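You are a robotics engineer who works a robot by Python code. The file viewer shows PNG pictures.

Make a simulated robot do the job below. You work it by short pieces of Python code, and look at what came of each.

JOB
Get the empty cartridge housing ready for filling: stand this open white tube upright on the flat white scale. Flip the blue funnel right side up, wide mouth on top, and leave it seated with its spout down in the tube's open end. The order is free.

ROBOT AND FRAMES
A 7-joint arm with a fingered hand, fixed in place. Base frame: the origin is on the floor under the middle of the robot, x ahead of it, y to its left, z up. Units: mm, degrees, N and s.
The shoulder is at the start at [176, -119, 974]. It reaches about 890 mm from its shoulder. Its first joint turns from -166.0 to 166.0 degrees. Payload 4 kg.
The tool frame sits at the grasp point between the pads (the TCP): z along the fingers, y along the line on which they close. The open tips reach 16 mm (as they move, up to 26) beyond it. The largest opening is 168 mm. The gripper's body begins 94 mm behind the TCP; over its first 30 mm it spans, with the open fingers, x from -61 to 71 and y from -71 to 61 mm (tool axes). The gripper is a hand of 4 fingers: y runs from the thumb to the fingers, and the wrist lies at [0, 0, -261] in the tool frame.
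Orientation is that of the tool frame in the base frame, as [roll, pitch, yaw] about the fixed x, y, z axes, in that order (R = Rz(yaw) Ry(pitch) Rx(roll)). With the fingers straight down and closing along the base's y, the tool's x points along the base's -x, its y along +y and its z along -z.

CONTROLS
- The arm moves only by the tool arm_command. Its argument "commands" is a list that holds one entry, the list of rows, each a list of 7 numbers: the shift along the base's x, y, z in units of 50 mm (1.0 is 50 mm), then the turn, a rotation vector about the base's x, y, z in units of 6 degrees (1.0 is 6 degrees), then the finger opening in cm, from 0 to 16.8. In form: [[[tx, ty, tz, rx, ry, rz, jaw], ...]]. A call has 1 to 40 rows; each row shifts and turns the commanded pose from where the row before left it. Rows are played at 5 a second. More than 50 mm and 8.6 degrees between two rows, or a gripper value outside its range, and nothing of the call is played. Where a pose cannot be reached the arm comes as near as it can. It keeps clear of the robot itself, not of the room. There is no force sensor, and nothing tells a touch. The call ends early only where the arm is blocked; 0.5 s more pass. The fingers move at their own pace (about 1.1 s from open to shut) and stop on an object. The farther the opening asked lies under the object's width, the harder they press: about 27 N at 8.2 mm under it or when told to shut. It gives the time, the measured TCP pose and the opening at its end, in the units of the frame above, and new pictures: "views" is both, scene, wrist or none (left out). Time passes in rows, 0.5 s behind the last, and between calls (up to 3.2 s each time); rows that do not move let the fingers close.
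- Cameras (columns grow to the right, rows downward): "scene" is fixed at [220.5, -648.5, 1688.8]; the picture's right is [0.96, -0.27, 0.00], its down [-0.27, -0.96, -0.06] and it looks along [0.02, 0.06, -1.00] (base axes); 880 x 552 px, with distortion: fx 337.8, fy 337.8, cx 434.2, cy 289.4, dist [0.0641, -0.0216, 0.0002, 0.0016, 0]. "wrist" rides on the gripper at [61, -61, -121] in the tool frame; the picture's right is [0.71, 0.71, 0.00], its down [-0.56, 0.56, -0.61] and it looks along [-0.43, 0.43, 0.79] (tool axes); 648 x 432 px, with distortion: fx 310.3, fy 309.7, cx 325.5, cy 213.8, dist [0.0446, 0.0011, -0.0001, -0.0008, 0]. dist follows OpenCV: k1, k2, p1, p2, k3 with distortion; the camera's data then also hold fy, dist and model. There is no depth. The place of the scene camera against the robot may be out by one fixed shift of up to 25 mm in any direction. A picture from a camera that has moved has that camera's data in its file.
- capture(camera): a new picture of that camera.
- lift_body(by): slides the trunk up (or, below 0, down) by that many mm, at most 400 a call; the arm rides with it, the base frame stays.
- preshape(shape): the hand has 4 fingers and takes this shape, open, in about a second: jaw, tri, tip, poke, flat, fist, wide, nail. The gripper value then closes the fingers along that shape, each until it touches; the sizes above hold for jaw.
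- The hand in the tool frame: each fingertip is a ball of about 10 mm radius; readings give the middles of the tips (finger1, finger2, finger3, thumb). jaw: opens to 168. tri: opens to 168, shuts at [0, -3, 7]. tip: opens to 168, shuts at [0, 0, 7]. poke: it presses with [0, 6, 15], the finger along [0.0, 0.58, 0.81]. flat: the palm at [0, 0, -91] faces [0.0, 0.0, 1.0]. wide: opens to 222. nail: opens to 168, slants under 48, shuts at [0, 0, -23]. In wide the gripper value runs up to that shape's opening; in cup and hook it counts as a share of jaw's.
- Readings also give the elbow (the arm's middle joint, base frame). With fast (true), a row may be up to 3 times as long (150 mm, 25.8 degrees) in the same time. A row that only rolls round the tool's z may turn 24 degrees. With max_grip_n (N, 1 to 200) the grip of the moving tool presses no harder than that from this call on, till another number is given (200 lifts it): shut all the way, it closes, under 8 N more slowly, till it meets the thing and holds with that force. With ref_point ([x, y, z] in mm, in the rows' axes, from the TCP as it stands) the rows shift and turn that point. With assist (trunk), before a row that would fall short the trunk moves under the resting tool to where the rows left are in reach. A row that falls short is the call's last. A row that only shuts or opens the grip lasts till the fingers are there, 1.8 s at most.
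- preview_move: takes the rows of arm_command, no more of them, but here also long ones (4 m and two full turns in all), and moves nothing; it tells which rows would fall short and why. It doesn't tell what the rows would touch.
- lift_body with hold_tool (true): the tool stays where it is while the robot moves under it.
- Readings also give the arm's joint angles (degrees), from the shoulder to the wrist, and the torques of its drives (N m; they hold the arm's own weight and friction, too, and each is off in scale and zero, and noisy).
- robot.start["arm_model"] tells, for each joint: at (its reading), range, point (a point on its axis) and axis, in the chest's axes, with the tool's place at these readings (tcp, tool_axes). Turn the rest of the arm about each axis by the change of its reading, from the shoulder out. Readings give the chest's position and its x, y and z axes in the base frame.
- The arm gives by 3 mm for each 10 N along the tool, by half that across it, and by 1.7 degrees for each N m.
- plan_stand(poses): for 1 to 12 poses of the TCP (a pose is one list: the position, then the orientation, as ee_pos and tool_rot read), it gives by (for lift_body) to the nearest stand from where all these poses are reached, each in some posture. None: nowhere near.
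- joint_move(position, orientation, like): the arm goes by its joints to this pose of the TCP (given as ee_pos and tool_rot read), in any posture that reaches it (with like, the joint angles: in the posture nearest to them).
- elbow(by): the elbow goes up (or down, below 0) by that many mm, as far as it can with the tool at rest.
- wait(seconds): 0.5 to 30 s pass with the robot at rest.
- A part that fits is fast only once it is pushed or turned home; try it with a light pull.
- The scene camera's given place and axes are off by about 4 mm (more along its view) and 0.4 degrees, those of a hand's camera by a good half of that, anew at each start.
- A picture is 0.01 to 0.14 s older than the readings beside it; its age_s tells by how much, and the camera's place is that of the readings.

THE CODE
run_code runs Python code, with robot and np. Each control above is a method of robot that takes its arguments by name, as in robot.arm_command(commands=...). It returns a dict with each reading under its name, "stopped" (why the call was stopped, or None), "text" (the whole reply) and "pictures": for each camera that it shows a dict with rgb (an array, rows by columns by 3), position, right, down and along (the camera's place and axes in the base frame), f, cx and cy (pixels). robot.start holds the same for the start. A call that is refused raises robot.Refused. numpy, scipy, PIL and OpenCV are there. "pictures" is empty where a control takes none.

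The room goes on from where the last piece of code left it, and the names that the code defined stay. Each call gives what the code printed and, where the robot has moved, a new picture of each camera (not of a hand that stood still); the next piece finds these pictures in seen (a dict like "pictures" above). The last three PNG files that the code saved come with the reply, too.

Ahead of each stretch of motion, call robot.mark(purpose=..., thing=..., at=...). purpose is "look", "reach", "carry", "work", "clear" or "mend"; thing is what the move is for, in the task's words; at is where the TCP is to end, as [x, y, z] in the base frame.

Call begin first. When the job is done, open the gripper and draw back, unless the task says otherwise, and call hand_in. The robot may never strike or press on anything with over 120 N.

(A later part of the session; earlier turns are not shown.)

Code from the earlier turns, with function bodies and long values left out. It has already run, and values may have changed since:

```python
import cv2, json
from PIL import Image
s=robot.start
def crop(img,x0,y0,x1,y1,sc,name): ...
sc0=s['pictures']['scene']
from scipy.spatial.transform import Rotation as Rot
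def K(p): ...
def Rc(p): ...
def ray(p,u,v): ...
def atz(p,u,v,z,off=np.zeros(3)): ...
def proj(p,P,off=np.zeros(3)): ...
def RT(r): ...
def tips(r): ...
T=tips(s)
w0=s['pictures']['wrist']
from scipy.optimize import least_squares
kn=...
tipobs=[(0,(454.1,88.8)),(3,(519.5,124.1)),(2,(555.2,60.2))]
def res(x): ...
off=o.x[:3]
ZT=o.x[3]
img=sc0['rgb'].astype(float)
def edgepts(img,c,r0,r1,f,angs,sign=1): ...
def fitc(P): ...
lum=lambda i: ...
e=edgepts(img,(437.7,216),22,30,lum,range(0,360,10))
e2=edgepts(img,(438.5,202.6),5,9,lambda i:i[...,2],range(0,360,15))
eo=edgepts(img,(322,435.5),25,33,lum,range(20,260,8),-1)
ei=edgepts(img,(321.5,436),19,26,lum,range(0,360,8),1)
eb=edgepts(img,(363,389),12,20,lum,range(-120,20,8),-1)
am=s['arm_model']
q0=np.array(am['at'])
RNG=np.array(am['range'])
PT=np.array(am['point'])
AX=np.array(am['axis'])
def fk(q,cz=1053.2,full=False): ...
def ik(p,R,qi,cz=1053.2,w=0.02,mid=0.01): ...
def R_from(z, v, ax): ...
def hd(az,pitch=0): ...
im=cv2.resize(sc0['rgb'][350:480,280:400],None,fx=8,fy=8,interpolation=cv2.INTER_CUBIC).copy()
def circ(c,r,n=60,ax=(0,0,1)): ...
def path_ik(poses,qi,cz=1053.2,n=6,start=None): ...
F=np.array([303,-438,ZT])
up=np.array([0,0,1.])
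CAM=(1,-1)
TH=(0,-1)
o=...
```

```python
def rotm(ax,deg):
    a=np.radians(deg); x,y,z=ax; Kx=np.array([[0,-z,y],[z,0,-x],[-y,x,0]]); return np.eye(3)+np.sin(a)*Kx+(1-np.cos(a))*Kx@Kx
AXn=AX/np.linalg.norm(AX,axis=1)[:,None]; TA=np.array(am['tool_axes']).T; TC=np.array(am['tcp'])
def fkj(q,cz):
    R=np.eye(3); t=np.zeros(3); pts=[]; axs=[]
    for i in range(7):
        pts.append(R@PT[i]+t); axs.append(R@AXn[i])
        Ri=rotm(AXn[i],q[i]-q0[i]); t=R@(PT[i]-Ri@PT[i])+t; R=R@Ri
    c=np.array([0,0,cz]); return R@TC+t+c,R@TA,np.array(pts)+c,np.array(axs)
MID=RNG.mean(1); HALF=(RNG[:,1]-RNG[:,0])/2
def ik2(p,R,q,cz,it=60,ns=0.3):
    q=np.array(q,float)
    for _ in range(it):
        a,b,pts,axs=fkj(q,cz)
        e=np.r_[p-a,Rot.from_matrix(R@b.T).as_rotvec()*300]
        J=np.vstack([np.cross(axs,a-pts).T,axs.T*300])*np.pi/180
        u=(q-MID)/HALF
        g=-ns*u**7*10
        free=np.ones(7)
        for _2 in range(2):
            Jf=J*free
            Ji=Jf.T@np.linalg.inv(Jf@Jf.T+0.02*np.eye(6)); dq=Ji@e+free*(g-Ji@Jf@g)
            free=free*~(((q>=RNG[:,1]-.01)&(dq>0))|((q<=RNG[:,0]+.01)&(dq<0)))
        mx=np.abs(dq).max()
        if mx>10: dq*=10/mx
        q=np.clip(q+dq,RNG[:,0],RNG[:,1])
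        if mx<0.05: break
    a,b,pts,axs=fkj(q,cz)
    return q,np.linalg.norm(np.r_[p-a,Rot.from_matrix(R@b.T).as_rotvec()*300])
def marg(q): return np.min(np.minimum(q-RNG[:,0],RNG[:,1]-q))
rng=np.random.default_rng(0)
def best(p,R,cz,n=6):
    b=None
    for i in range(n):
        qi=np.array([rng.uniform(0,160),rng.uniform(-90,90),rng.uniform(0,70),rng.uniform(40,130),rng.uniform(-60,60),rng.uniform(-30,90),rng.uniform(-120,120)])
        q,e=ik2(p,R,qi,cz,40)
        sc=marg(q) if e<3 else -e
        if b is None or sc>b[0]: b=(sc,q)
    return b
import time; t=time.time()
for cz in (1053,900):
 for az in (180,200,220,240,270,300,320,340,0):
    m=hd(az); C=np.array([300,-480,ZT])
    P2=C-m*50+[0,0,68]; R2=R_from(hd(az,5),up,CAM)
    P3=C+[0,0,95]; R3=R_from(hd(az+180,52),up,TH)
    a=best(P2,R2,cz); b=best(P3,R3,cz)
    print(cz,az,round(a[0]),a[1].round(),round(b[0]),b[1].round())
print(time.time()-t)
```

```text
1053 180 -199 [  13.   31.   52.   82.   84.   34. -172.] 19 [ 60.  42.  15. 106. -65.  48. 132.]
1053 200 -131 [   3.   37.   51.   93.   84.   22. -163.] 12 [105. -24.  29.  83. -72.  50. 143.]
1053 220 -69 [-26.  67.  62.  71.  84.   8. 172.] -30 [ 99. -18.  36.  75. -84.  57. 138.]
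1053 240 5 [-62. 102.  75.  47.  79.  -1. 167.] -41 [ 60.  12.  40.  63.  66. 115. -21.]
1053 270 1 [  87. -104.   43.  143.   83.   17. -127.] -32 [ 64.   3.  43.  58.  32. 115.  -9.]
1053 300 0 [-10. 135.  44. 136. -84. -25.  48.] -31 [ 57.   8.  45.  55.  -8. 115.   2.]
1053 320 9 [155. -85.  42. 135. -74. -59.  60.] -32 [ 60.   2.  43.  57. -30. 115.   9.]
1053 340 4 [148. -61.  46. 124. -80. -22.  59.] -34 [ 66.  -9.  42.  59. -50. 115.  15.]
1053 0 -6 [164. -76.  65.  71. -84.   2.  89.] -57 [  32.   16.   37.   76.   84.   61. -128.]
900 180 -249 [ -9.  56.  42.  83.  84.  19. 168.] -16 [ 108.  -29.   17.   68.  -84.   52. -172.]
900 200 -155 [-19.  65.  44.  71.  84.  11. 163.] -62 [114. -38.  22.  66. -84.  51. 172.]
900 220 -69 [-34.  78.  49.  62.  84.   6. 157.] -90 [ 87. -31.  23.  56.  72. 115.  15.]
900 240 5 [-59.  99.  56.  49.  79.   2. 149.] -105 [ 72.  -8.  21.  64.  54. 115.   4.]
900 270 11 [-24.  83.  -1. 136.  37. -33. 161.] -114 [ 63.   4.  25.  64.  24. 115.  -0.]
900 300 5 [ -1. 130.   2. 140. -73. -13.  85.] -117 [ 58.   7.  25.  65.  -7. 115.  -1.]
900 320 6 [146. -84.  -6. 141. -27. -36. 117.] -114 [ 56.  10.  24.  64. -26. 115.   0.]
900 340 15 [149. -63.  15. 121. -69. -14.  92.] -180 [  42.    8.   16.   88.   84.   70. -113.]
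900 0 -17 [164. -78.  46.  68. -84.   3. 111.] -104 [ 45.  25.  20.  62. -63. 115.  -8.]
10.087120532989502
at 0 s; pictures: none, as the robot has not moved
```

```python
# analytic-ish IK: scan joint 1, wrist point fixed
def wrist_solutions(p,R,cz,j1s=range(-60,165,6)):
    W=p-R[:,2]*260.7-np.array([0,0,cz]); out=[]
    L1=np.hypot(np.hypot(41.3,25.6),260.2); a1=np.arctan2(260.2,48.6); Lf=211.5; hf=35.9; l5=74.9
    for j1 in j1s:
        a=np.radians(-j1); S=np.array([60+166*np.cos(a),166*np.sin(a),0.1])
        for flip in (0,1):
            az=np.arctan2(W[1]-S[1],W[0]-S[0]); j5=0.; ok=True
            for it in range(12):
                lat=-l5*np.sin(j5); D=np.hypot(*(W-S)[:2])
                if D<abs(lat)+1: ok=False;break
                az=np.arctan2(W[1]-S[1],W[0]-S[0])-np.arcsin(lat/D); r=np.sqrt(D*D-lat*lat); h=W[2]-S[2]
                f=Lf+l5*np.cos(j5); L2=np.hypot(f,hf); d=np.hypot(r,h)
                c=(L1*L1+d*d-L2*L2)/(2*L1*d)
                if abs(c)>1: ok=False;break
                e1=np.arctan2(h,r)+np.arccos(c); E=np.array([L1*np.cos(e1),L1*np.sin(e1)])
                e2=np.arctan2(h-E[1],r-E[0])-np.arctan2(hf,f)
                ex=np.array([np.cos(az)*np.cos(e2),np.sin(az)*np.cos(e2),np.sin(e2)]); ey=np.array([-np.sin(az),np.cos(az),0]); ez=np.cross(ex,ey)
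                z=R[:,2]; x,y,zz=z@ex,z@ey,z@ez
                n5=np.arctan2(-y,x) if not flip else np.arctan2(y,-x)
                j6=np.arctan2(-zz,np.hypot(x,y)*(1 if not flip else -1))
                dd=n5-j5; j5+=0.7*dd
            if not ok or abs(dd)>0.02: continue
            j3=q0[2]+np.degrees(a1-e1); j4=q0[3]+np.degrees(-e2)-(j3-q0[2])
            j2=(-np.degrees(az)-j1+180)%360-180
            q=np.array([j1,j2,j3,j4,np.degrees(j5),np.degrees(j6),0])
            _,R0,_,_=fkj(q,cz); M=R0.T@R; q[6]=np.degrees(np.arctan2(M[1,0],M[0,0]))
            out.append(q)
    return out
def bestq(p,R,czs=(1106,),n=6):
    b=(-99,None,None)
    for cz in czs:
        for q in wrist_solutions(p,R,cz):
            mm=np.min(np.minimum(q-RNG[:,0],RNG[:,1]-q)[:n])
            if mm>b[0]: b=(mm,q,cz)
    return b
b=bestq(np.array([303,-438,1000.]),R_from(hd(-60,60),up,TH)); print(b,fkj(b[1],b[2])[0])
t=time.time()
for C in [(300,-440),(400,-480),(200,-420),(150,-480),(200,-560),(300,-560)]:
  print(C)
  for az in (195,210,225,240,270,300,330,350,10,30,120):
    m=hd(az); Cc=np.array([*C,ZT])
    a=bestq(Cc-m*50+[0,0,72],R_from(hd(az,8),up,CAM),(1106,1000,900))
    a2=bestq(Cc-m*50+[0,0,60],R_from(hd(az,58),up,CAM))
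    b=bestq(Cc+[0,0,95],R_from(hd(az+180,52),up,TH))
    b2=bestq(Cc+[0,0,80],R_from(hd(az+180,66),up,TH))
    print('  ',az,'Q',round(a[0]),'P',round(a2[0]),'G2',round(b[0]),round(b2[0]))
print(time.time()-t)
```

```text
(np.float64(34.283245519648204), array([ -6.        ,  97.60137945,  11.61413192, 112.71675448, -17.3214225 ,  28.35854997, 160.36959175]), 1106) [ 303.01597785 -438.03588988  999.94932239]
(300, -440)
   195 Q -37 P 21 G2 32 45
   210 Q -25 P 33 G2 21 42
   225 Q -5 P 41 G2 4 36
   240 Q 4 P 49 G2 -2 30
   270 Q 25 P 33 G2 3 15
   300 Q 1 P 24 G2 6 19
   330 Q 9 P 28 G2 2 15
   350 Q 8 P 36 G2 -1 26
   10 Q -4 P 38 G2 0 35
   30 Q -33 P 31 G2 23 43
   120 Q -99 P 8 G2 28 40
(400, -480)
   195 Q -99 P -99 G2 32 46
   210 Q -99 P -99 G2 13 35
   225 Q -27 P 29 G2 -11 14
   240 Q 0 P 42 G2 -12 -99
   270 Q 36 P 49 G2 -99 6
   300 Q 19 P 39 G2 -99 7
   330 Q 21 P 40 G2 -99 6
   350 Q 20 P 44 G2 -99 5
   10 Q 1 P 43 G2 -99 3
   30 Q -47 P 23 G2 -11 23
   120 Q -99 P -99 G2 45 54
(200, -420)
   195 Q -23 P 35 G2 29 38
   210 Q -4 P 40 G2 20 39
   225 Q 8 P 42 G2 9 41
   240 Q 10 P 34 G2 4 41
   270 Q 8 P 18 G2 12 35
   300 Q -10 P 13 G2 14 33
   330 Q 10 P 25 G2 6 41
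   350 Q 10 P 33 G2 7 40
   10 Q -7 P 33 G2 22 41
   30 Q -27 P 33 G2 34 48
   120 Q -99 P 18 G2 19 29
(150, -480)
   195 Q -17 P 36 G2 20 41
   210 Q -2 P 43 G2 4 37
   225 Q 7 P 45 G2 -1 33
   240 Q 22 P 35 G2 2 29
   270 Q 3 P 23 G2 7 28
   300 Q 3 P 24 G2 6 29
   330 Q 9 P 36 G2 1 31
   350 Q -1 P 34 G2 2 37
   10 Q -24 P 34 G2 23 43
   30 Q -36 P 18 G2 37 51
   120 Q -99 P 9 G2 28 38
(200, -560)
   195 Q -46 P 19 G2 4 32
   210 Q -10 P 36 G2 -10 4
   225 Q 6 P 48 G2 -11 5
   240 Q 23 P 53 G2 -99 6
   270 Q 22 P 39 G2 -99 10
   300 Q 11 P 38 G2 -99 10
   330 Q 14 P 40 G2 -99 6
   350 Q -1 P 42 G2 -10 4
   10 Q -46 P 24 G2 -6 29
   30 Q -99 P -99 G2 28 44
   120 Q -99 P -99 G2 42 52
(300, -560)
   195 Q -99 P -99 G2 12 33
   210 Q -50 P 20 G2 -99 -99
   225 Q -4 P 38 G2 -99 -99
   240 Q 13 P 51 G2 -99 -99
   270 Q 36 P 46 G2 -99 -99
   300 Q 22 P 42 G2 -99 -99
   330 Q 26 P 44 G2 -99 -99
   350 Q 8 P 47 G2 -99 -99
   10 Q -21 P 29 G2 -99 -99
   30 Q -99 P -99 G2 9 32
   120 Q -99 P -99 G2 46 58
21.881282567977905
at 0 s; pictures: none, as the robot has not moved
```

```python
robot.mark(purpose="reach",thing="blue funnel",at=[303,-438,997])
r=robot.preshape(shape="tip")
print(r['text'])
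```

```text
time: 0.9
ee_pos: [469.5, -270.9, 1087.5]
tool_rot: [179.9, 0.0, 179.9]
gripper_width: 167.7
shape: tip
fingertips: [[118.6, 0.2, -9.0], [0.5, 93.3, 6.7], [-118.7, 0.3, -9.2], [-0.1, -93.0, 6.5]]
joint angles: [45.6, -13.7, 2.8, 87.2, -20.0, 90.0, -101.8]
joint torques: [-0.78, 0.04, -10.01, -7.73, 0.01, 0.0, 0.04]
elbow: [218.0, -143.2, 1315.0]
trunk travel left (down, up): [-537.0, 53.0]
chest position: [0.2, -0.4, 1053.2]
chest axes: [[1.0, 0.0, 0.0], [0.0, 1.0, 0.0001], [0.0, -0.0001, 1.0]]
at 1 s; pictures: scene, wrist
```

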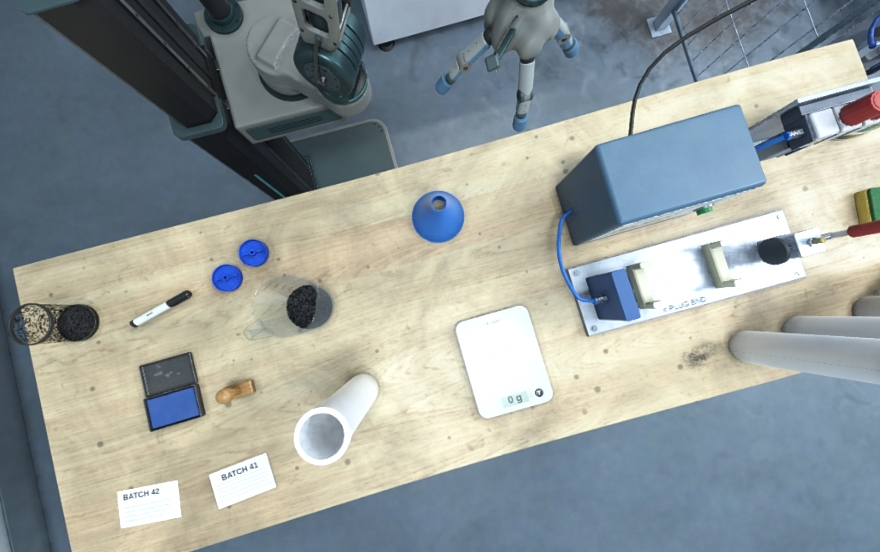

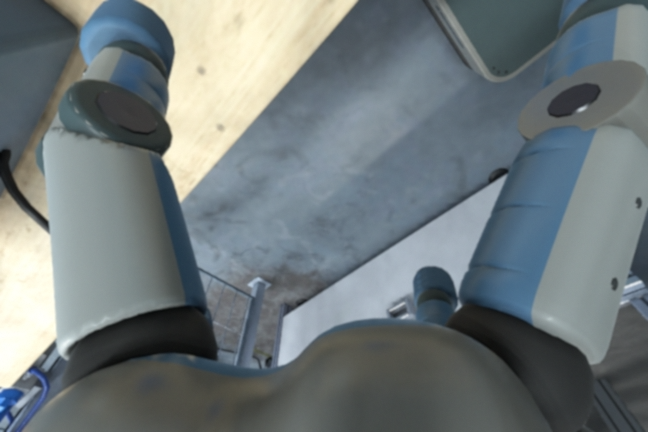

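```python
w1=seen['wrist']; sc1=seen['scene']
def toplane(p,u,v,r,axis,val,off=np.zeros(3)):
    R=RT(r); o=(p['position']+off-np.array(r['ee_pos']))@R; d=ray(p,u,v)@R
    return (o+d*(val-o[axis])/d[axis]).round(1)
print('knuckle disc jaw',toplane(w0,526,113,s,1,-12),'tip',toplane(w1,574,100,r,1,-12))
print('thumb knuckle',toplane(w0,127,111,s,0,12))
for uv in [(522,135),(470,280),(460,305),(530,320),(597,362),(648,200)]: print(uv,toplane(w1,*uv,r,1,0),toplane(w1,*uv,r,1,-10))
crop(sc1['rgb'],425,0,595,140,7,'a.png'); crop(w1['rgb'],0,0,648,432,2,'b.png')
```

```text
knuckle disc jaw [ 74.2 -12.  -52.2] tip [ 80.7 -12.  -57.9]
thumb knuckle [ 12.  -75.5 -53.7]
(522, 135) [ 72.8   0.  -42.6] [ 70.9 -10.  -55.4]
(470, 280) [ 44.6   0.  -75.9] [ 47.2 -10.  -83.4]
(460, 305) [ 40.3   0.  -80.4] [ 43.6 -10.  -87.2]
(530, 320) [ 51.1   0.  -88.9] [ 52.6 -10.  -94.3]
(597, 362) [ 56.    0.  -98.1] [  56.8  -10.  -102. ]
(648, 200) [ 77.1   0.  -77. ] [ 74.4 -10.  -84.3]
at 1 s; pictures: a.png, b.png
```

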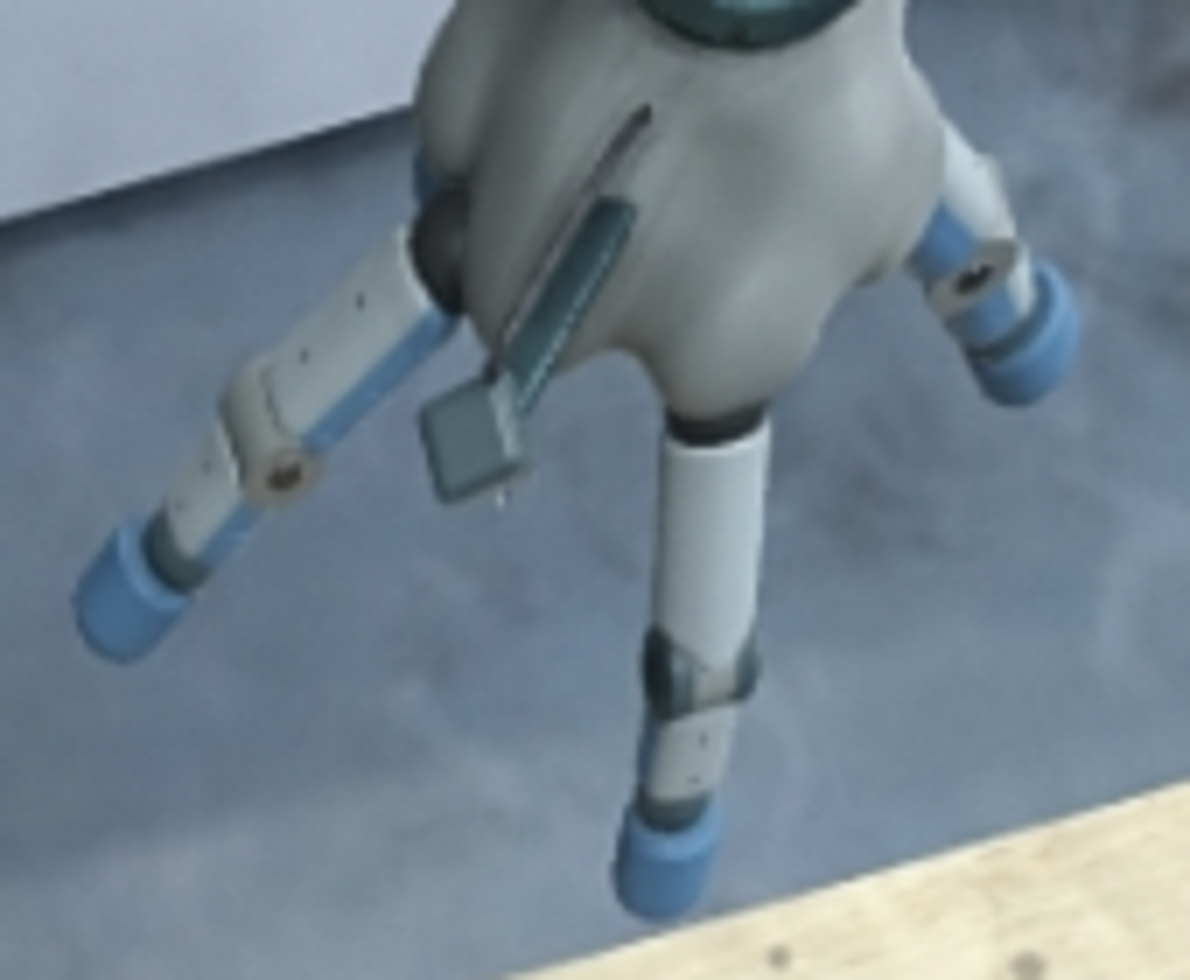

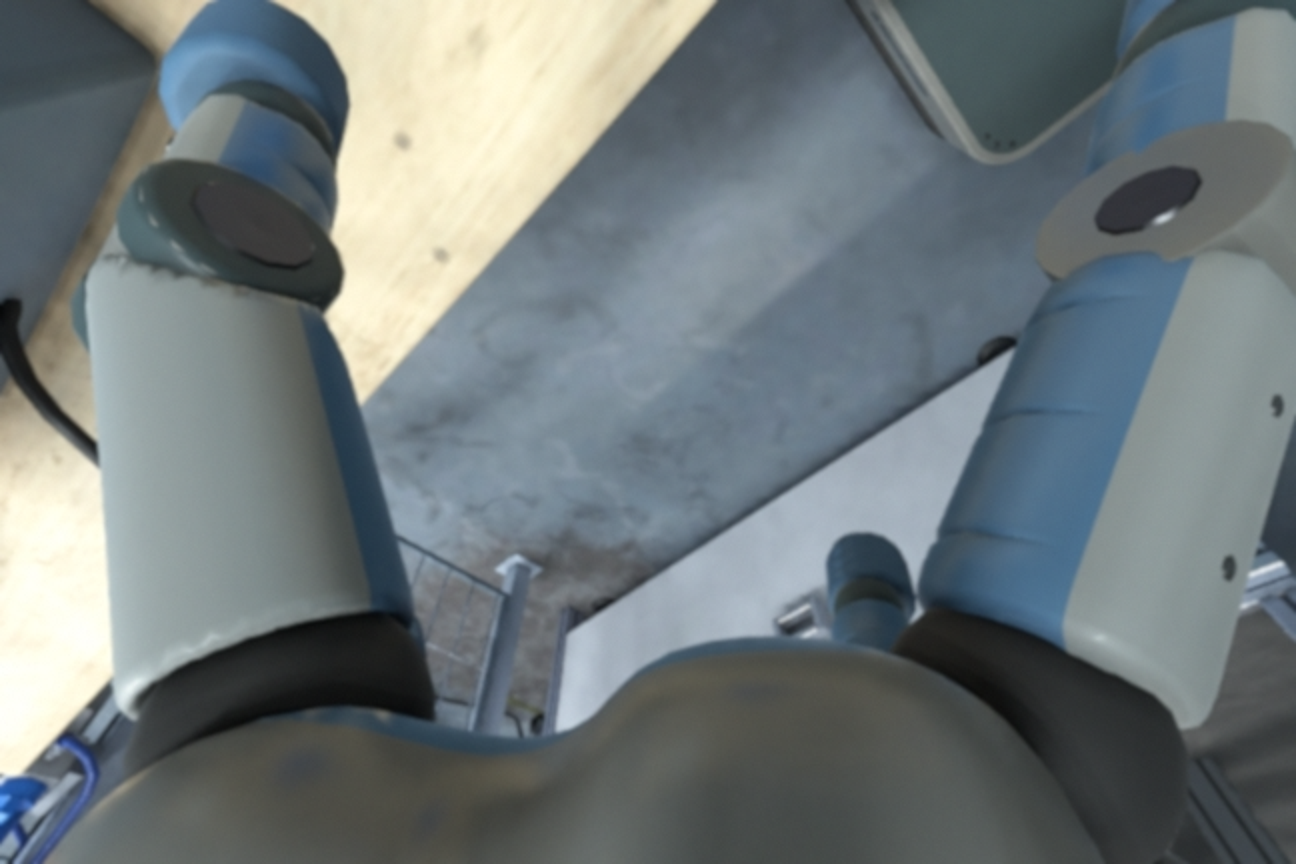

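```python
from scipy.interpolate import PchipInterpolator, CubicSpline
from scipy.spatial.transform import RotationSpline, Slerp
def pose(r): return np.array(r['ee_pos'],float),RT(r)
def traj(way,vmax=40,wmax=7.5,ease=2):
    # way: list of (p,R,jaw mm); smooth path through all, eased at both ends
    P=np.array([w[0] for w in way],float); Rs=Rot.from_matrix([w[1] for w in way]); J=np.array([w[2] for w in way],float)
    d=[max(np.linalg.norm(P[i+1]-P[i])/vmax,np.degrees((Rs[i+1]*Rs[i].inv()).magnitude())/wmax,0.3) for i in range(len(P)-1)]
    t=np.r_[0,np.cumsum(d)]; fp=PchipInterpolator(t,P); fj=PchipInterpolator(t,J)
    fr=RotationSpline(t,Rs) if len(P)>2 else Slerp(t,Rs)
    tt=np.linspace(0,t[-1],400); pp=fp(tt); rr=fr(tt)
    ds=np.maximum(np.linalg.norm(np.diff(pp,axis=0),axis=1)/vmax,np.degrees((rr[1:]*rr[:-1].inv()).magnitude())/wmax)+1e-9
    S=np.r_[0,np.cumsum(ds)]; n=int(np.ceil(S[-1]+ease))
    while True:
        v=np.array([min(1,(i+1)/(ease+1),(n-i)/(ease+1)) for i in range(n)])
        if v.sum()>=S[-1]: break
        n+=1
    sk=np.r_[0,np.cumsum(v)]/v.sum()*S[-1]; tk=np.clip(np.interp(sk,S,tt),0,t[-1])
    return [(fp(x),fr(x).as_matrix(),float(fj(x))) for x in tk]
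def rows(tr):
    return [[*map(float,(b[0]-a[0])/50),*map(float,np.degrees(Rot.from_matrix(b[1]@a[1].T).as_rotvec())/6),float(b[2]/10)] for a,b in zip(tr[:-1],tr[1:])]
def finger(tipr,tipz=7.):
    B=np.array([40,-105.]); Tp=np.array([tipr,tipz]); d=np.linalg.norm(Tp-B); u=(Tp-B)/d; h=np.sqrt(max(62.5**2-d*d/4,0))
    Kn=(B+Tp)/2+h*np.array([u[1],-u[0]])
    return [(*(B+(Kn-B)*t),14) for t in np.linspace(0,1,6)]+[(*(Kn+(Tp-Kn)*t),11) for t in np.linspace(.2,1,5)]
def hand(jaw,shape='tip'):
    o=[]
    for i,(a,b) in enumerate([(1,0),(0,1),(-1,0),(0,-1)]):
        f=finger(118.6,-9)+[(123,-4,11)] if (shape=='tip' and b==0) else finger(jaw/2+10)
        o+=[(a*x,b*x,z,rr) for x,z,rr in f]
    o+=[(0,0,-150,60),(0,0,-200,55),(0,0,-261,60),(61,-61,-125,20),(45,-45,-150,15)]
    return np.array(o,float)
def cyl(S,c,rad,z1):
    dr=np.linalg.norm(S[:,:2]-c,axis=1)-rad; dz=S[:,2]-z1
    return np.min(np.where((dr>0)&(dz>0),np.hypot(dr,dz),np.maximum(dr,dz))-S[:,3])
FP=dict(R=60.8,Hc=75,H=105,rs=17)
def fun_d(S,c,a):
    v=S[:,:3]-c; h=v@a; rr=np.linalg.norm(v-np.outer(h,a),axis=1)
    pr=np.r_[np.linspace([FP['R'],0],[FP['rs'],FP['Hc']],45),np.linspace([FP['rs'],FP['Hc']],[FP['rs'],FP['H']],15)]
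    return np.min(np.hypot(rr[:,None]-pr[:,0],h[:,None]-pr[:,1]).min(1)-S[:,3])
TUBE=np.array([34,-772.]); HT=275
def clear(p,R,jaw,shape='tip',fun=None):
    S=hand(jaw,shape); S[:,:3]=S[:,:3]@R.T+p
    d=np.maximum(np.maximum([584,-590,0]-S[:,:3],S[:,:3]-[900,-430,1070]),0)
    o=dict(table=np.min(S[:,2]-S[:,3])-ZT,tube=cyl(S,TUBE,40,ZT+HT),jug=min(cyl(S,np.array([-35,-558]),66,ZT+145),cyl(S,np.array([-115,-590]),25,ZT+140)),box=np.min(np.linalg.norm(d,axis=1)-S[:,3]))
    if fun is not None: o['funnel']=fun_d(S,*fun)
    return o
def minclear(tr,shape='tip',fun=None):
    cs=[clear(*t,shape,fun) for t in tr]; return {k:(round(min(c[k] for c in cs)),int(np.argmin([c[k] for c in cs]))) for k in cs[0]}
def follow(tr,q,cz,every=4):
    for i,t in enumerate(tr):
        q,e=ik2(t[0],t[1],q,cz,20)
        if i%every==0 or i==len(tr)-1: print('  ',i,q.round(),round(e))
    return q
p0,R0=pose(r)
h0=5; Rg=R_from(hd(h0,45),hd(h0+90),TH); Pg=F+[0,0,95]-Rg[:,2]*7
pre=Pg-Rg[:,2]*100
Rm=R_from(hd(h0-20,72),hd(185),TH)
tr=traj([(p0,R0,168),((p0+pre)/2+[0,-10,35],Rm,120),(pre,Rg,80)])
print(len(tr),minclear(tr,fun=(F,up)))
qa=follow(tr,np.array(r['joint angles']),1053)
az=200; Re=R_from(hd(az,55),hd(az-90),TH); Pe=np.array([345,-445,ZT+75])-Re[:,2]*7
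tr2=traj([(pre,Rg,80),(Pg,Rg,80)]); tr3=traj([(Pg,Rg,34),((Pg+Pe)/2+[0,0,35],Slerp([0,1],Rot.from_matrix([Rg,Re]))(.5).as_matrix(),34),(Pe,Re,34)])
qb=follow(tr2+tr3,qa,1053,2)
print(robot.preview_move(commands=[rows(tr)])['text'])
big=rows(tr[::3]+[tr[-1]])+rows(tr2)+rows(tr3); print(len(big))
print(robot.preview_move(commands=[big])['text'])
```

```text
28 {'table': (76, 27), 'tube': (223, 27), 'jug': (111, 27), 'box': (86, 5), 'funnel': (79, 24)}
   0 [  45.  -13.    2.   88.  -21.   90. -102.] 0
   4 [ 53.  -6.   4.  83. -69.  86. -47.] 4
   8 [ 60.  -5.  -7.  94. -54.  80. -41.] 0
   12 [ 68.  -4. -11.  98. -55.  74. -20.] 0
   16 [ 87. -17.  -4.  94. -68.  69.  14.] 0
   20 [106. -29.   6.  87. -78.  59.  43.] 0
   24 [118. -32.  12.  91. -79.  49.  58.] 0
   27 [121. -31.  12.  97. -77.  44.  63.] 0
   0 [121. -31.  12.  97. -77.  44.  63.] 0
   2 [119. -32.  11. 103. -69.  41.  57.] 0
   4 [114. -33.  12. 111. -59.  35.  49.] 0
   6 [112. -31.  11. 113. -58.  33.  47.] 0
   8 [107. -31.   8. 109. -54.  41.  51.] 0
   10 [ 99. -32.   6. 101. -44.  57.  54.] 0
   12 [ 91. -36.   7.  95. -22.  71.  44.] 0
   14 [ 79. -41.  13.  88.  35.  79.   3.] 0
   16 [ 42.  -3.  27.  76.  81.  72. -46.] 0
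   18 [ 28.  12.  35.  75.  84.  62. -48.] 12
   19 [ 27.  12.  36.  76.  84.  60. -47.] 14
would fall short: row 2, 3 (row 2: the arm can't take that pose from this posture; short by 10.0 mm and 5.0 degrees; another posture of the arm reaches the last pose; with assist the robot looks for a place from which the rows are in reach)
fingertips at the last pose, as now bent (base frame): [[306.0, -438.0, 1168.0], [242.0, -537.0, 1073.0], [138.0, -453.0, 1000.0], [225.0, -352.0, 1073.0]]
28
would fall short: row 6, 7, 8, 9, 10, 11, 12, 13, 14, 15, 16, 17, 18, 19, 20, 21, 26, 27, 28 (row 6: the arm would meet the robot's body; short by 32.0 mm and 20.0 degrees; the last pose is in reach with the trunk moved by 50.0 mm; with assist the robot looks for a place from which the rows are in reach)
fingertips at the last pose, as now bent (base frame): [[446.0, -409.0, 927.0], [378.0, -533.0, 982.0], [263.0, -476.0, 1063.0], [314.0, -358.0, 982.0]]
at 1 s; pictures: scene, wrist
```

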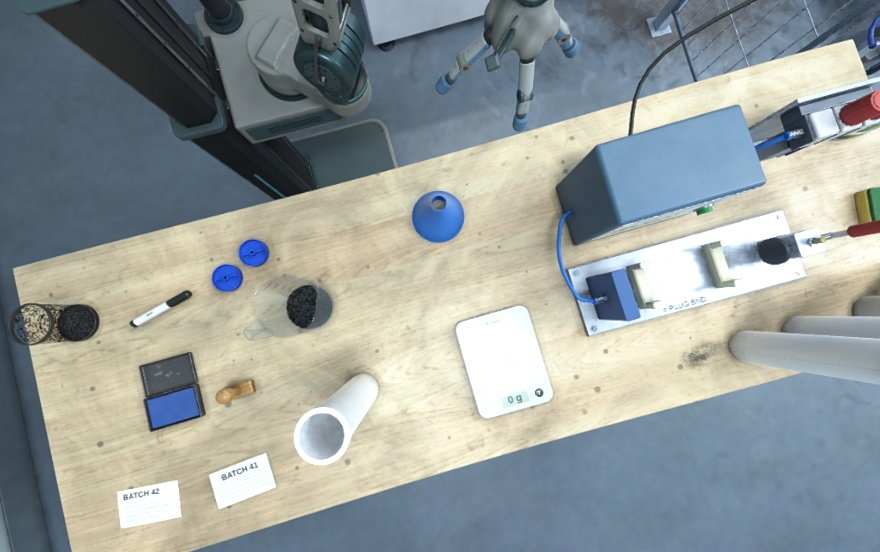

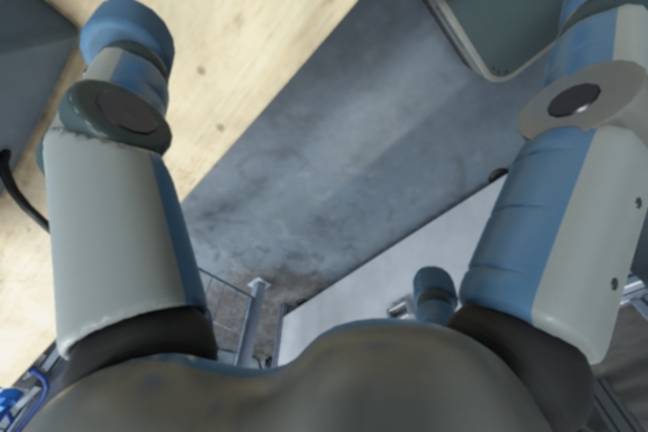

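```python
r=robot.lift_body(by=52); print(r['text'])
p0,R0=pose(r); CZ=r['chest position'][2]
def slerp(A,B,t): return Slerp([0,1],Rot.from_matrix([A,B]))(t).as_matrix()
def pv(*trs):
    tr=[trs[0][0]]+[x for t in trs for x in t[1:]]
    k=int(np.ceil((len(tr)-1)/39)); t2=tr[::k]+([tr[-1]] if (len(tr)-1)%k else [])
    return robot.preview_move(commands=[rows(t2)])['text'].split('fingertips')[0]
for h0 in (-25,-10,5):
  for az in (200,210):
    Rg=R_from(hd(h0,45),hd(h0+90),TH); Pg=F+[0,0,95]-Rg[:,2]*7; pre=Pg-Rg[:,2]*100
    Rm=R_from(hd(-35,68),hd(185),TH)
    tr=traj([(p0,R0,168),((p0+pre)/2+[10,-15,15],Rm,120),(pre,Rg,80)])
    Re=R_from(hd(az,55),hd(az-90),TH); Pe=np.array([325,-445,ZT+75])-Re[:,2]*7
    tr2=traj([(pre,Rg,80),(Pg,Rg,80)]); tr3=traj([(Pg,Rg,34),((Pg+Pe)/2+[0,0,35],slerp(Rg,Re,.5),34),(Pe,Re,34)])
    print(h0,az,len(tr),len(tr2),len(tr3),pv(tr),'|',pv(tr,tr2,tr3))
```

```text
time: 2.1
ee_pos: [471.0, -271.5, 1141.0]
tool_rot: [179.9, 0.0, 179.9]
gripper_width: 167.7
shape: tip
fingertips: [[124.7, 0.7, -12.6], [0.5, 93.3, 6.7], [-123.8, -0.3, -12.3], [-0.1, -93.0, 6.5]]
joint angles: [45.6, -13.9, 2.8, 87.1, -19.6, 90.1, -102.2]
joint torques: [-1.15, 0.46, -10.22, -7.71, 0.1, 0.06, 0.04]
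elbow: [217.0, -143.2, 1364.7]
trunk travel left (down, up): [-589.0, 1.0]
chest position: [-0.0, 0.3, 1104.5]
chest axes: [[1.0, 0.0, -0.0001], [0.0, 1.0, 0.0001], [0.0001, -0.0001, 1.0]]
-25 200 32 6 15 every row is in reach
 | every row is in reach

-25 210 32 6 16 every row is in reach
 | every row is in reach

-10 200 30 6 15 every row is in reach
 | every row is in reach

-10 210 30 6 15 every row is in reach
 | every row is in reach

5 200 28 6 14 every row is in reach
 | every row is in reach

5 210 28 6 15 every row is in reach
 | every row is in reach
at 2 s; pictures: scene, wrist
```

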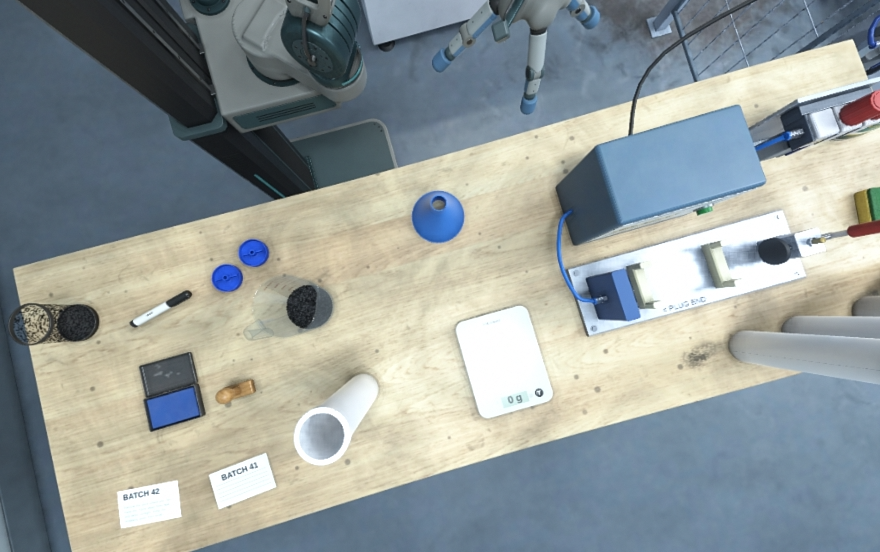

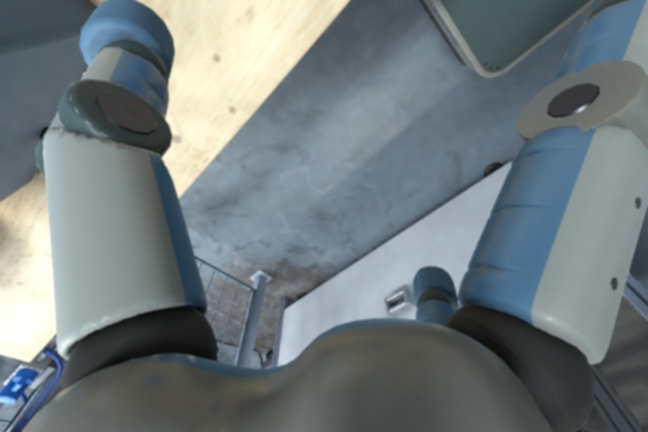

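```python
def hand(jaw,shape='tip'):
    o=[]
    for i,(a,b) in enumerate([(1,0),(0,1),(-1,0),(0,-1)]):
        if shape=='tip' and b==0:
            f=[(*(np.array([40,-105.])+np.array([41,47.])*t),14) for t in np.linspace(0,1,6)]+[(*(np.array([81,-58.])+np.array([43.5,45.5])*t),11.5) for t in np.linspace(.2,1,5)]
        else: f=finger(jaw/2+10)
        o+=[(a*x,b*x,z,rr) for x,z,rr in f]
    o+=[(0,0,-150,60),(0,0,-200,55),(0,0,-261,60),(61,-61,-125,20),(45,-45,-150,15)]
    return np.array(o,float)
LOG=[(s,s['pictures'])]
def go(tr,views='both',**kw):
    global r
    rw=rows(tr) if not isinstance(tr[0][0],float) else tr
    r=robot.arm_command(commands=[rw],views=views,**kw); print(r['text'])
    if r['pictures']: LOG.append((r,r['pictures']))
    if not isinstance(tr[0][0],float):
        p,R=pose(r); print('err',(p-tr[-1][0]).round(1),np.degrees(Rot.from_matrix(R@tr[-1][1].T).as_rotvec()).round(1))
    return r
h0=-5; Rg=R_from(hd(h0,45),hd(h0+90),TH); Pg=F+[0,0,95]-Rg[:,2]*7; pre=Pg-Rg[:,2]*95
tr=traj([(p0,R0,168),((p0+pre)/2+[10,-15,15],R_from(hd(-35,68),hd(185),TH),125),(pre,Rg,85)],wmax=8)
print(len(tr),minclear(tr,fun=(F,up)),pv(tr))
robot.mark(purpose="reach",thing="blue funnel",at=Pg.round().tolist())
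go(tr);
```

```text
28 {'table': (76, 27), 'tube': (257, 27), 'jug': (133, 27), 'box': (113, 5), 'funnel': (74, 24)} every row is in reach

time: 8.0
ee_pos: [229.8, -432.4, 1071.8]
tool_rot: [180.0, -44.9, -4.7]
gripper_width: 85.7
shape: tip
fingertips: [[124.7, 0.7, -12.6], [0.1, 51.6, 5.7], [-123.8, -0.3, -12.3], [0.4, -52.8, 7.0]]
joint angles: [88.6, 21.6, -2.0, 128.2, -68.6, 43.0, 38.7]
joint torques: [-0.51, 0.23, -7.35, -5.74, -1.16, -0.72, 0.06]
elbow: [56.1, -190.3, 1370.1]
joints allow a turn about the tool's z of: [130.0, -220.0]
trunk travel left (down, up): [-589.0, 1.0]
chest position: [-0.0, 0.3, 1105.0]
chest axes: [[1.0, 0.0, -0.0001], [0.0, 1.0, 0.0001], [0.0001, -0.0001, 1.0]]
err [-1.3 -0.7 -0.8] [0.  0.1 0.3]
at 8 s; pictures: scene, wrist
```

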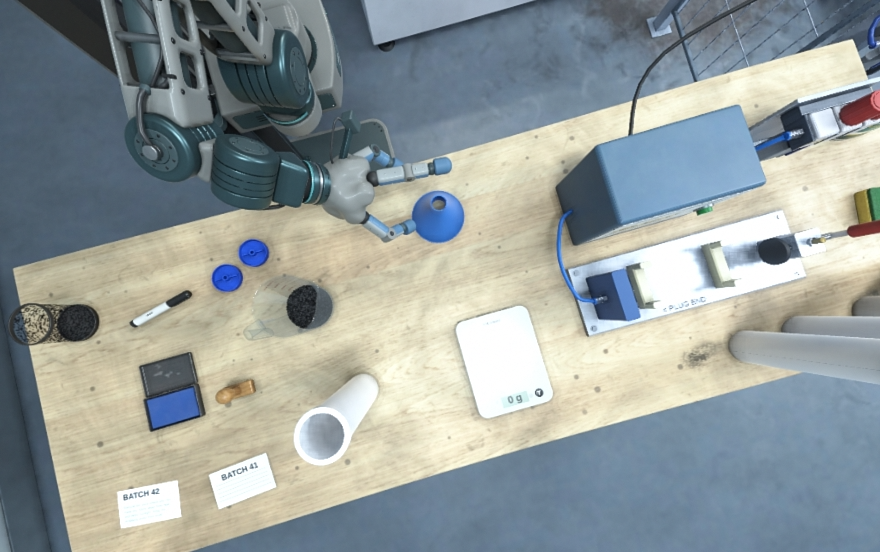

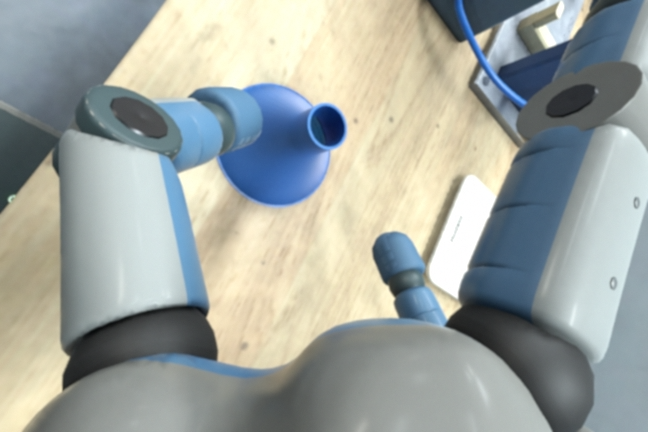

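```python
w2=seen['wrist']; sc2=seen['scene']; r2=r
crop(w2['rgb'],200,70,370,220,7,'a.png')
crop(w2['rgb'],100,0,560,380,3,'b.png')
# warp wrist onto table plane and scene likewise
def ortho(p,z,x0,x1,y0,y1,res=1.,off=np.zeros(3)):
    xs=np.arange(x0,x1,res); ys=np.arange(y1,y0,-res); X,Y=np.meshgrid(xs,ys)
    q=proj(p,np.c_[X.ravel(),Y.ravel(),np.full(X.size,z)],off).reshape(*X.shape,2).astype(np.float32)
    return cv2.remap(p['rgb'],q[...,0],q[...,1],cv2.INTER_CUBIC)
A=ortho(w2,ZT,100,650,-780,-280,.7); B=ortho(sc0,ZT,100,650,-780,-280,.7,off)
Image.fromarray(np.hstack([A,B])).save('c.png')
```

```text
at 8 s; pictures: a.png, b.png, c.png
```

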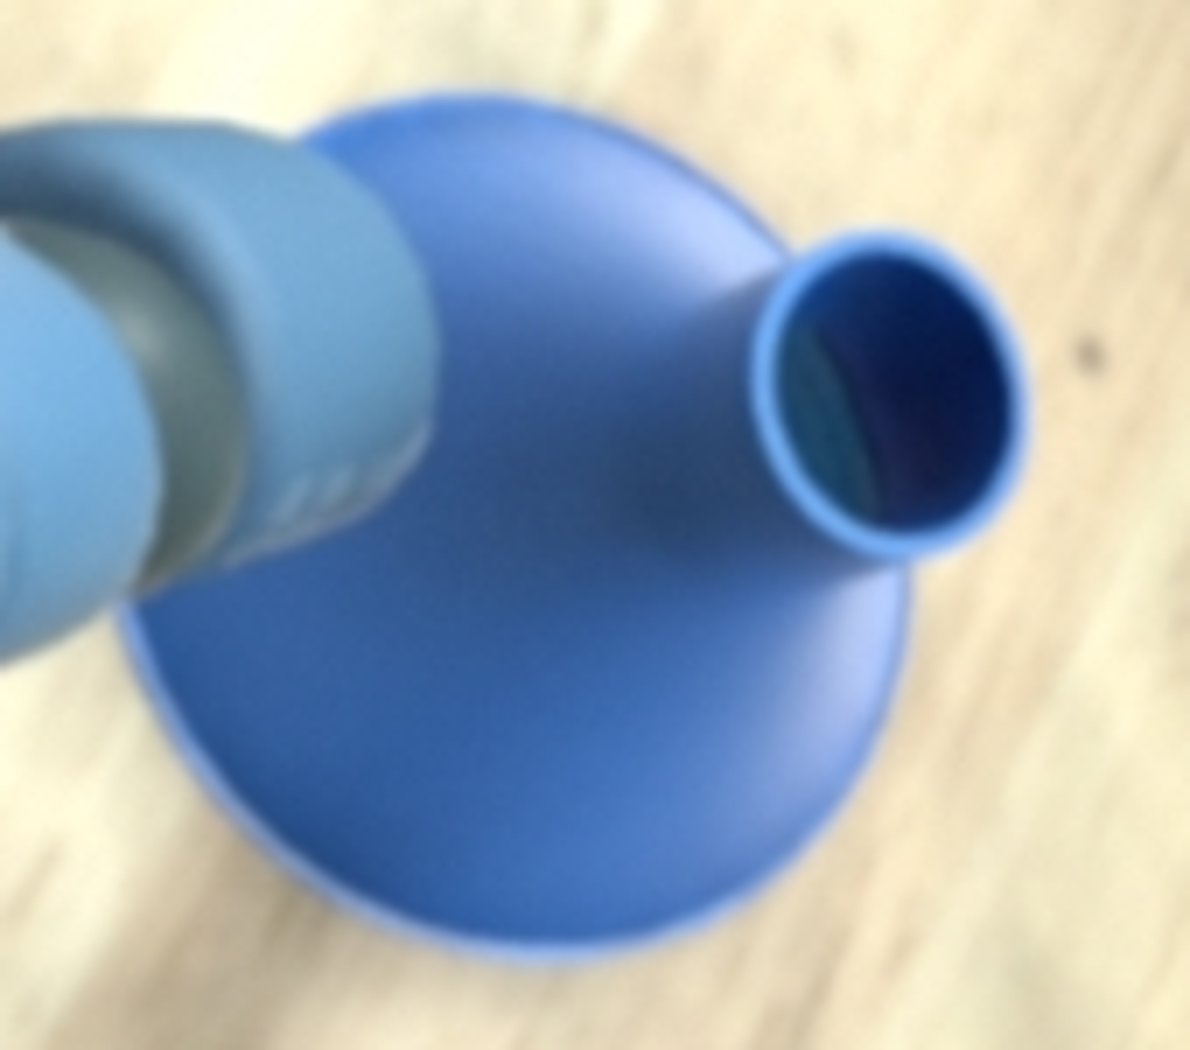

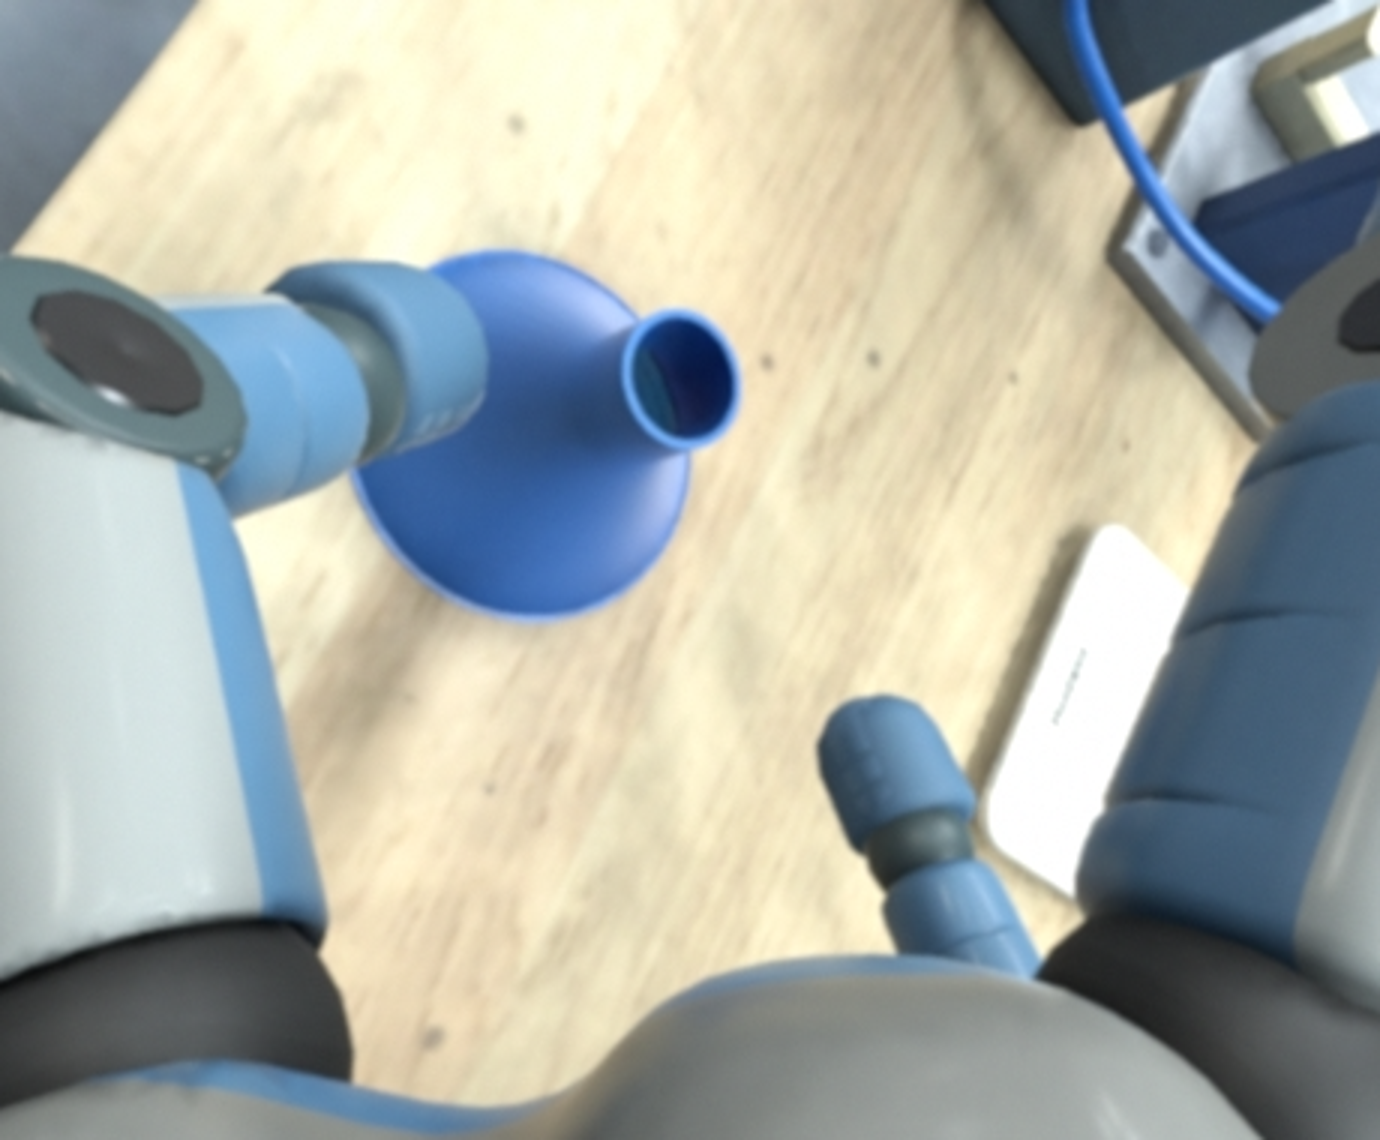

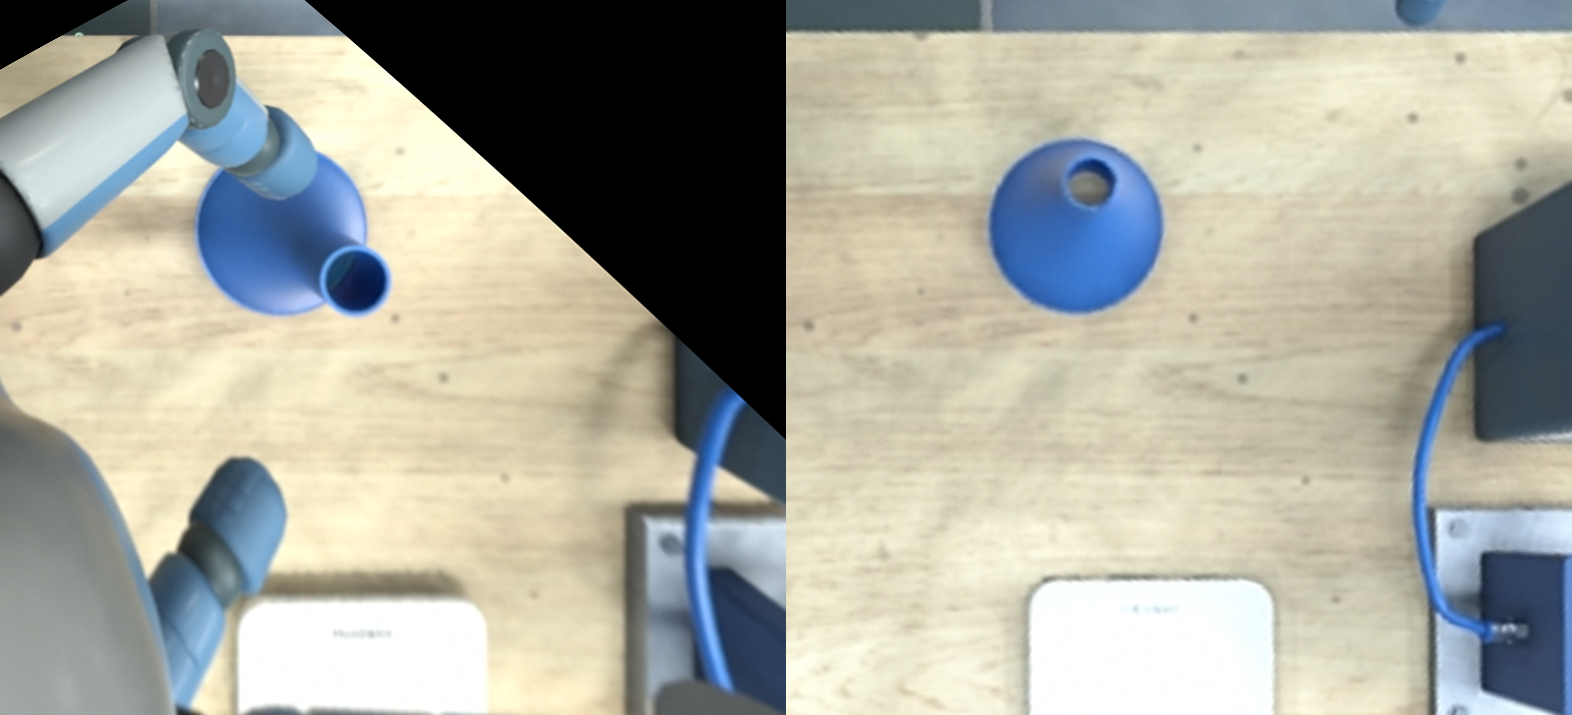

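```python
from scipy.ndimage import gaussian_filter
def match(pw,ps,z,off,mask_fn=None,res=1.0,box=(-150,700,-1000,-290),win=22,sr=14,step=25,th=0.7):
    A=ortho(pw,z,*box,res).astype(np.float32); B=ortho(ps,z,*box,res,off).astype(np.float32)
    def wood(I): return (I[...,0]>I[...,2]+8)&(I[...,0]>120)
    wa,wb=wood(A),wood(B)
    # points must lie in front of the camera
    f=lambda I:gaussian_filter(I.mean(2),1.6/res)-gaussian_filter(I.mean(2),7/res)
    a,b=f(A),f(B); out=[]
    for y in range(win+sr+8,A.shape[0]-win-sr-8,step):
        for x in range(win+sr+8,A.shape[1]-win-sr-8,step):
            if wa[y-win-6:y+win+7,x-win-6:x+win+7].mean()<.985 or wb[y-win-8:y+win+9,x-win-8:x+win+9].mean()<.97: continue
            c=cv2.matchTemplate(b[y-win-sr:y+win+sr+1,x-win-sr:x+win+sr+1],a[y-win:y+win+1,x-win:x+win+1],cv2.TM_CCOEFF_NORMED)
            j,i=np.unravel_index(c.argmax(),c.shape)
            if c.max()<th or min(i,j)==0 or max(i,j)==2*sr: continue
            cx=2*c[j,i]-c[j,i-1]-c[j,i+1]; cy=2*c[j,i]-c[j-1,i]-c[j+1,i]
            if cx<0.02 or cy<0.02: continue
            dx=i-sr+.5*(c[j,i+1]-c[j,i-1])/cx; dy=j-sr+.5*(c[j+1,i]-c[j-1,i])/cy
            P=np.array([box[0]+x*res,box[3]-y*res,z]); Q=P+[dx*res,-dy*res,0]
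            if (P-pw['position'])@pw['along']<50: continue
            out.append((proj(pw,P)[0],proj(ps,Q,off)[0]))
    return out
M=[]
for rr,pc in [(s,w0),(LOG[1][0],w2)]:
    mm=match(pc,sc0,ZT,off); print(len(mm)); M+=[(pc,a,b) for a,b in mm]
M+=[(w0,np.array(b),np.array(a)) for a,b in kn[:3]]
for a,b in [((400,151),(1198,148)),((395,318),(1193,317)),((443,378),(1243,378)),((505,478),(1305,480)),((534,594),(1336,599)),((17,326),(809,326)),((127,292),(921,291))]:
    M.append((w2,proj(w2,[100+a[0]*.7,-280-a[1]*.7,ZT])[0],proj(sc0,[100+(b[0]-786)*.7,-280-b[1]*.7,ZT],off)[0]))
crop(sc2['rgb'],330,120,480,260,8,'a.png')
print(proj(sc2,tips(r2),off))
```

```text
4
50
[[443.53841382 168.69595002]
 [406.88830722 226.39308308]
 [356.99375731 219.81054757]
 [396.95785849 171.12836369]]
at 8 s; pictures: a.png
```

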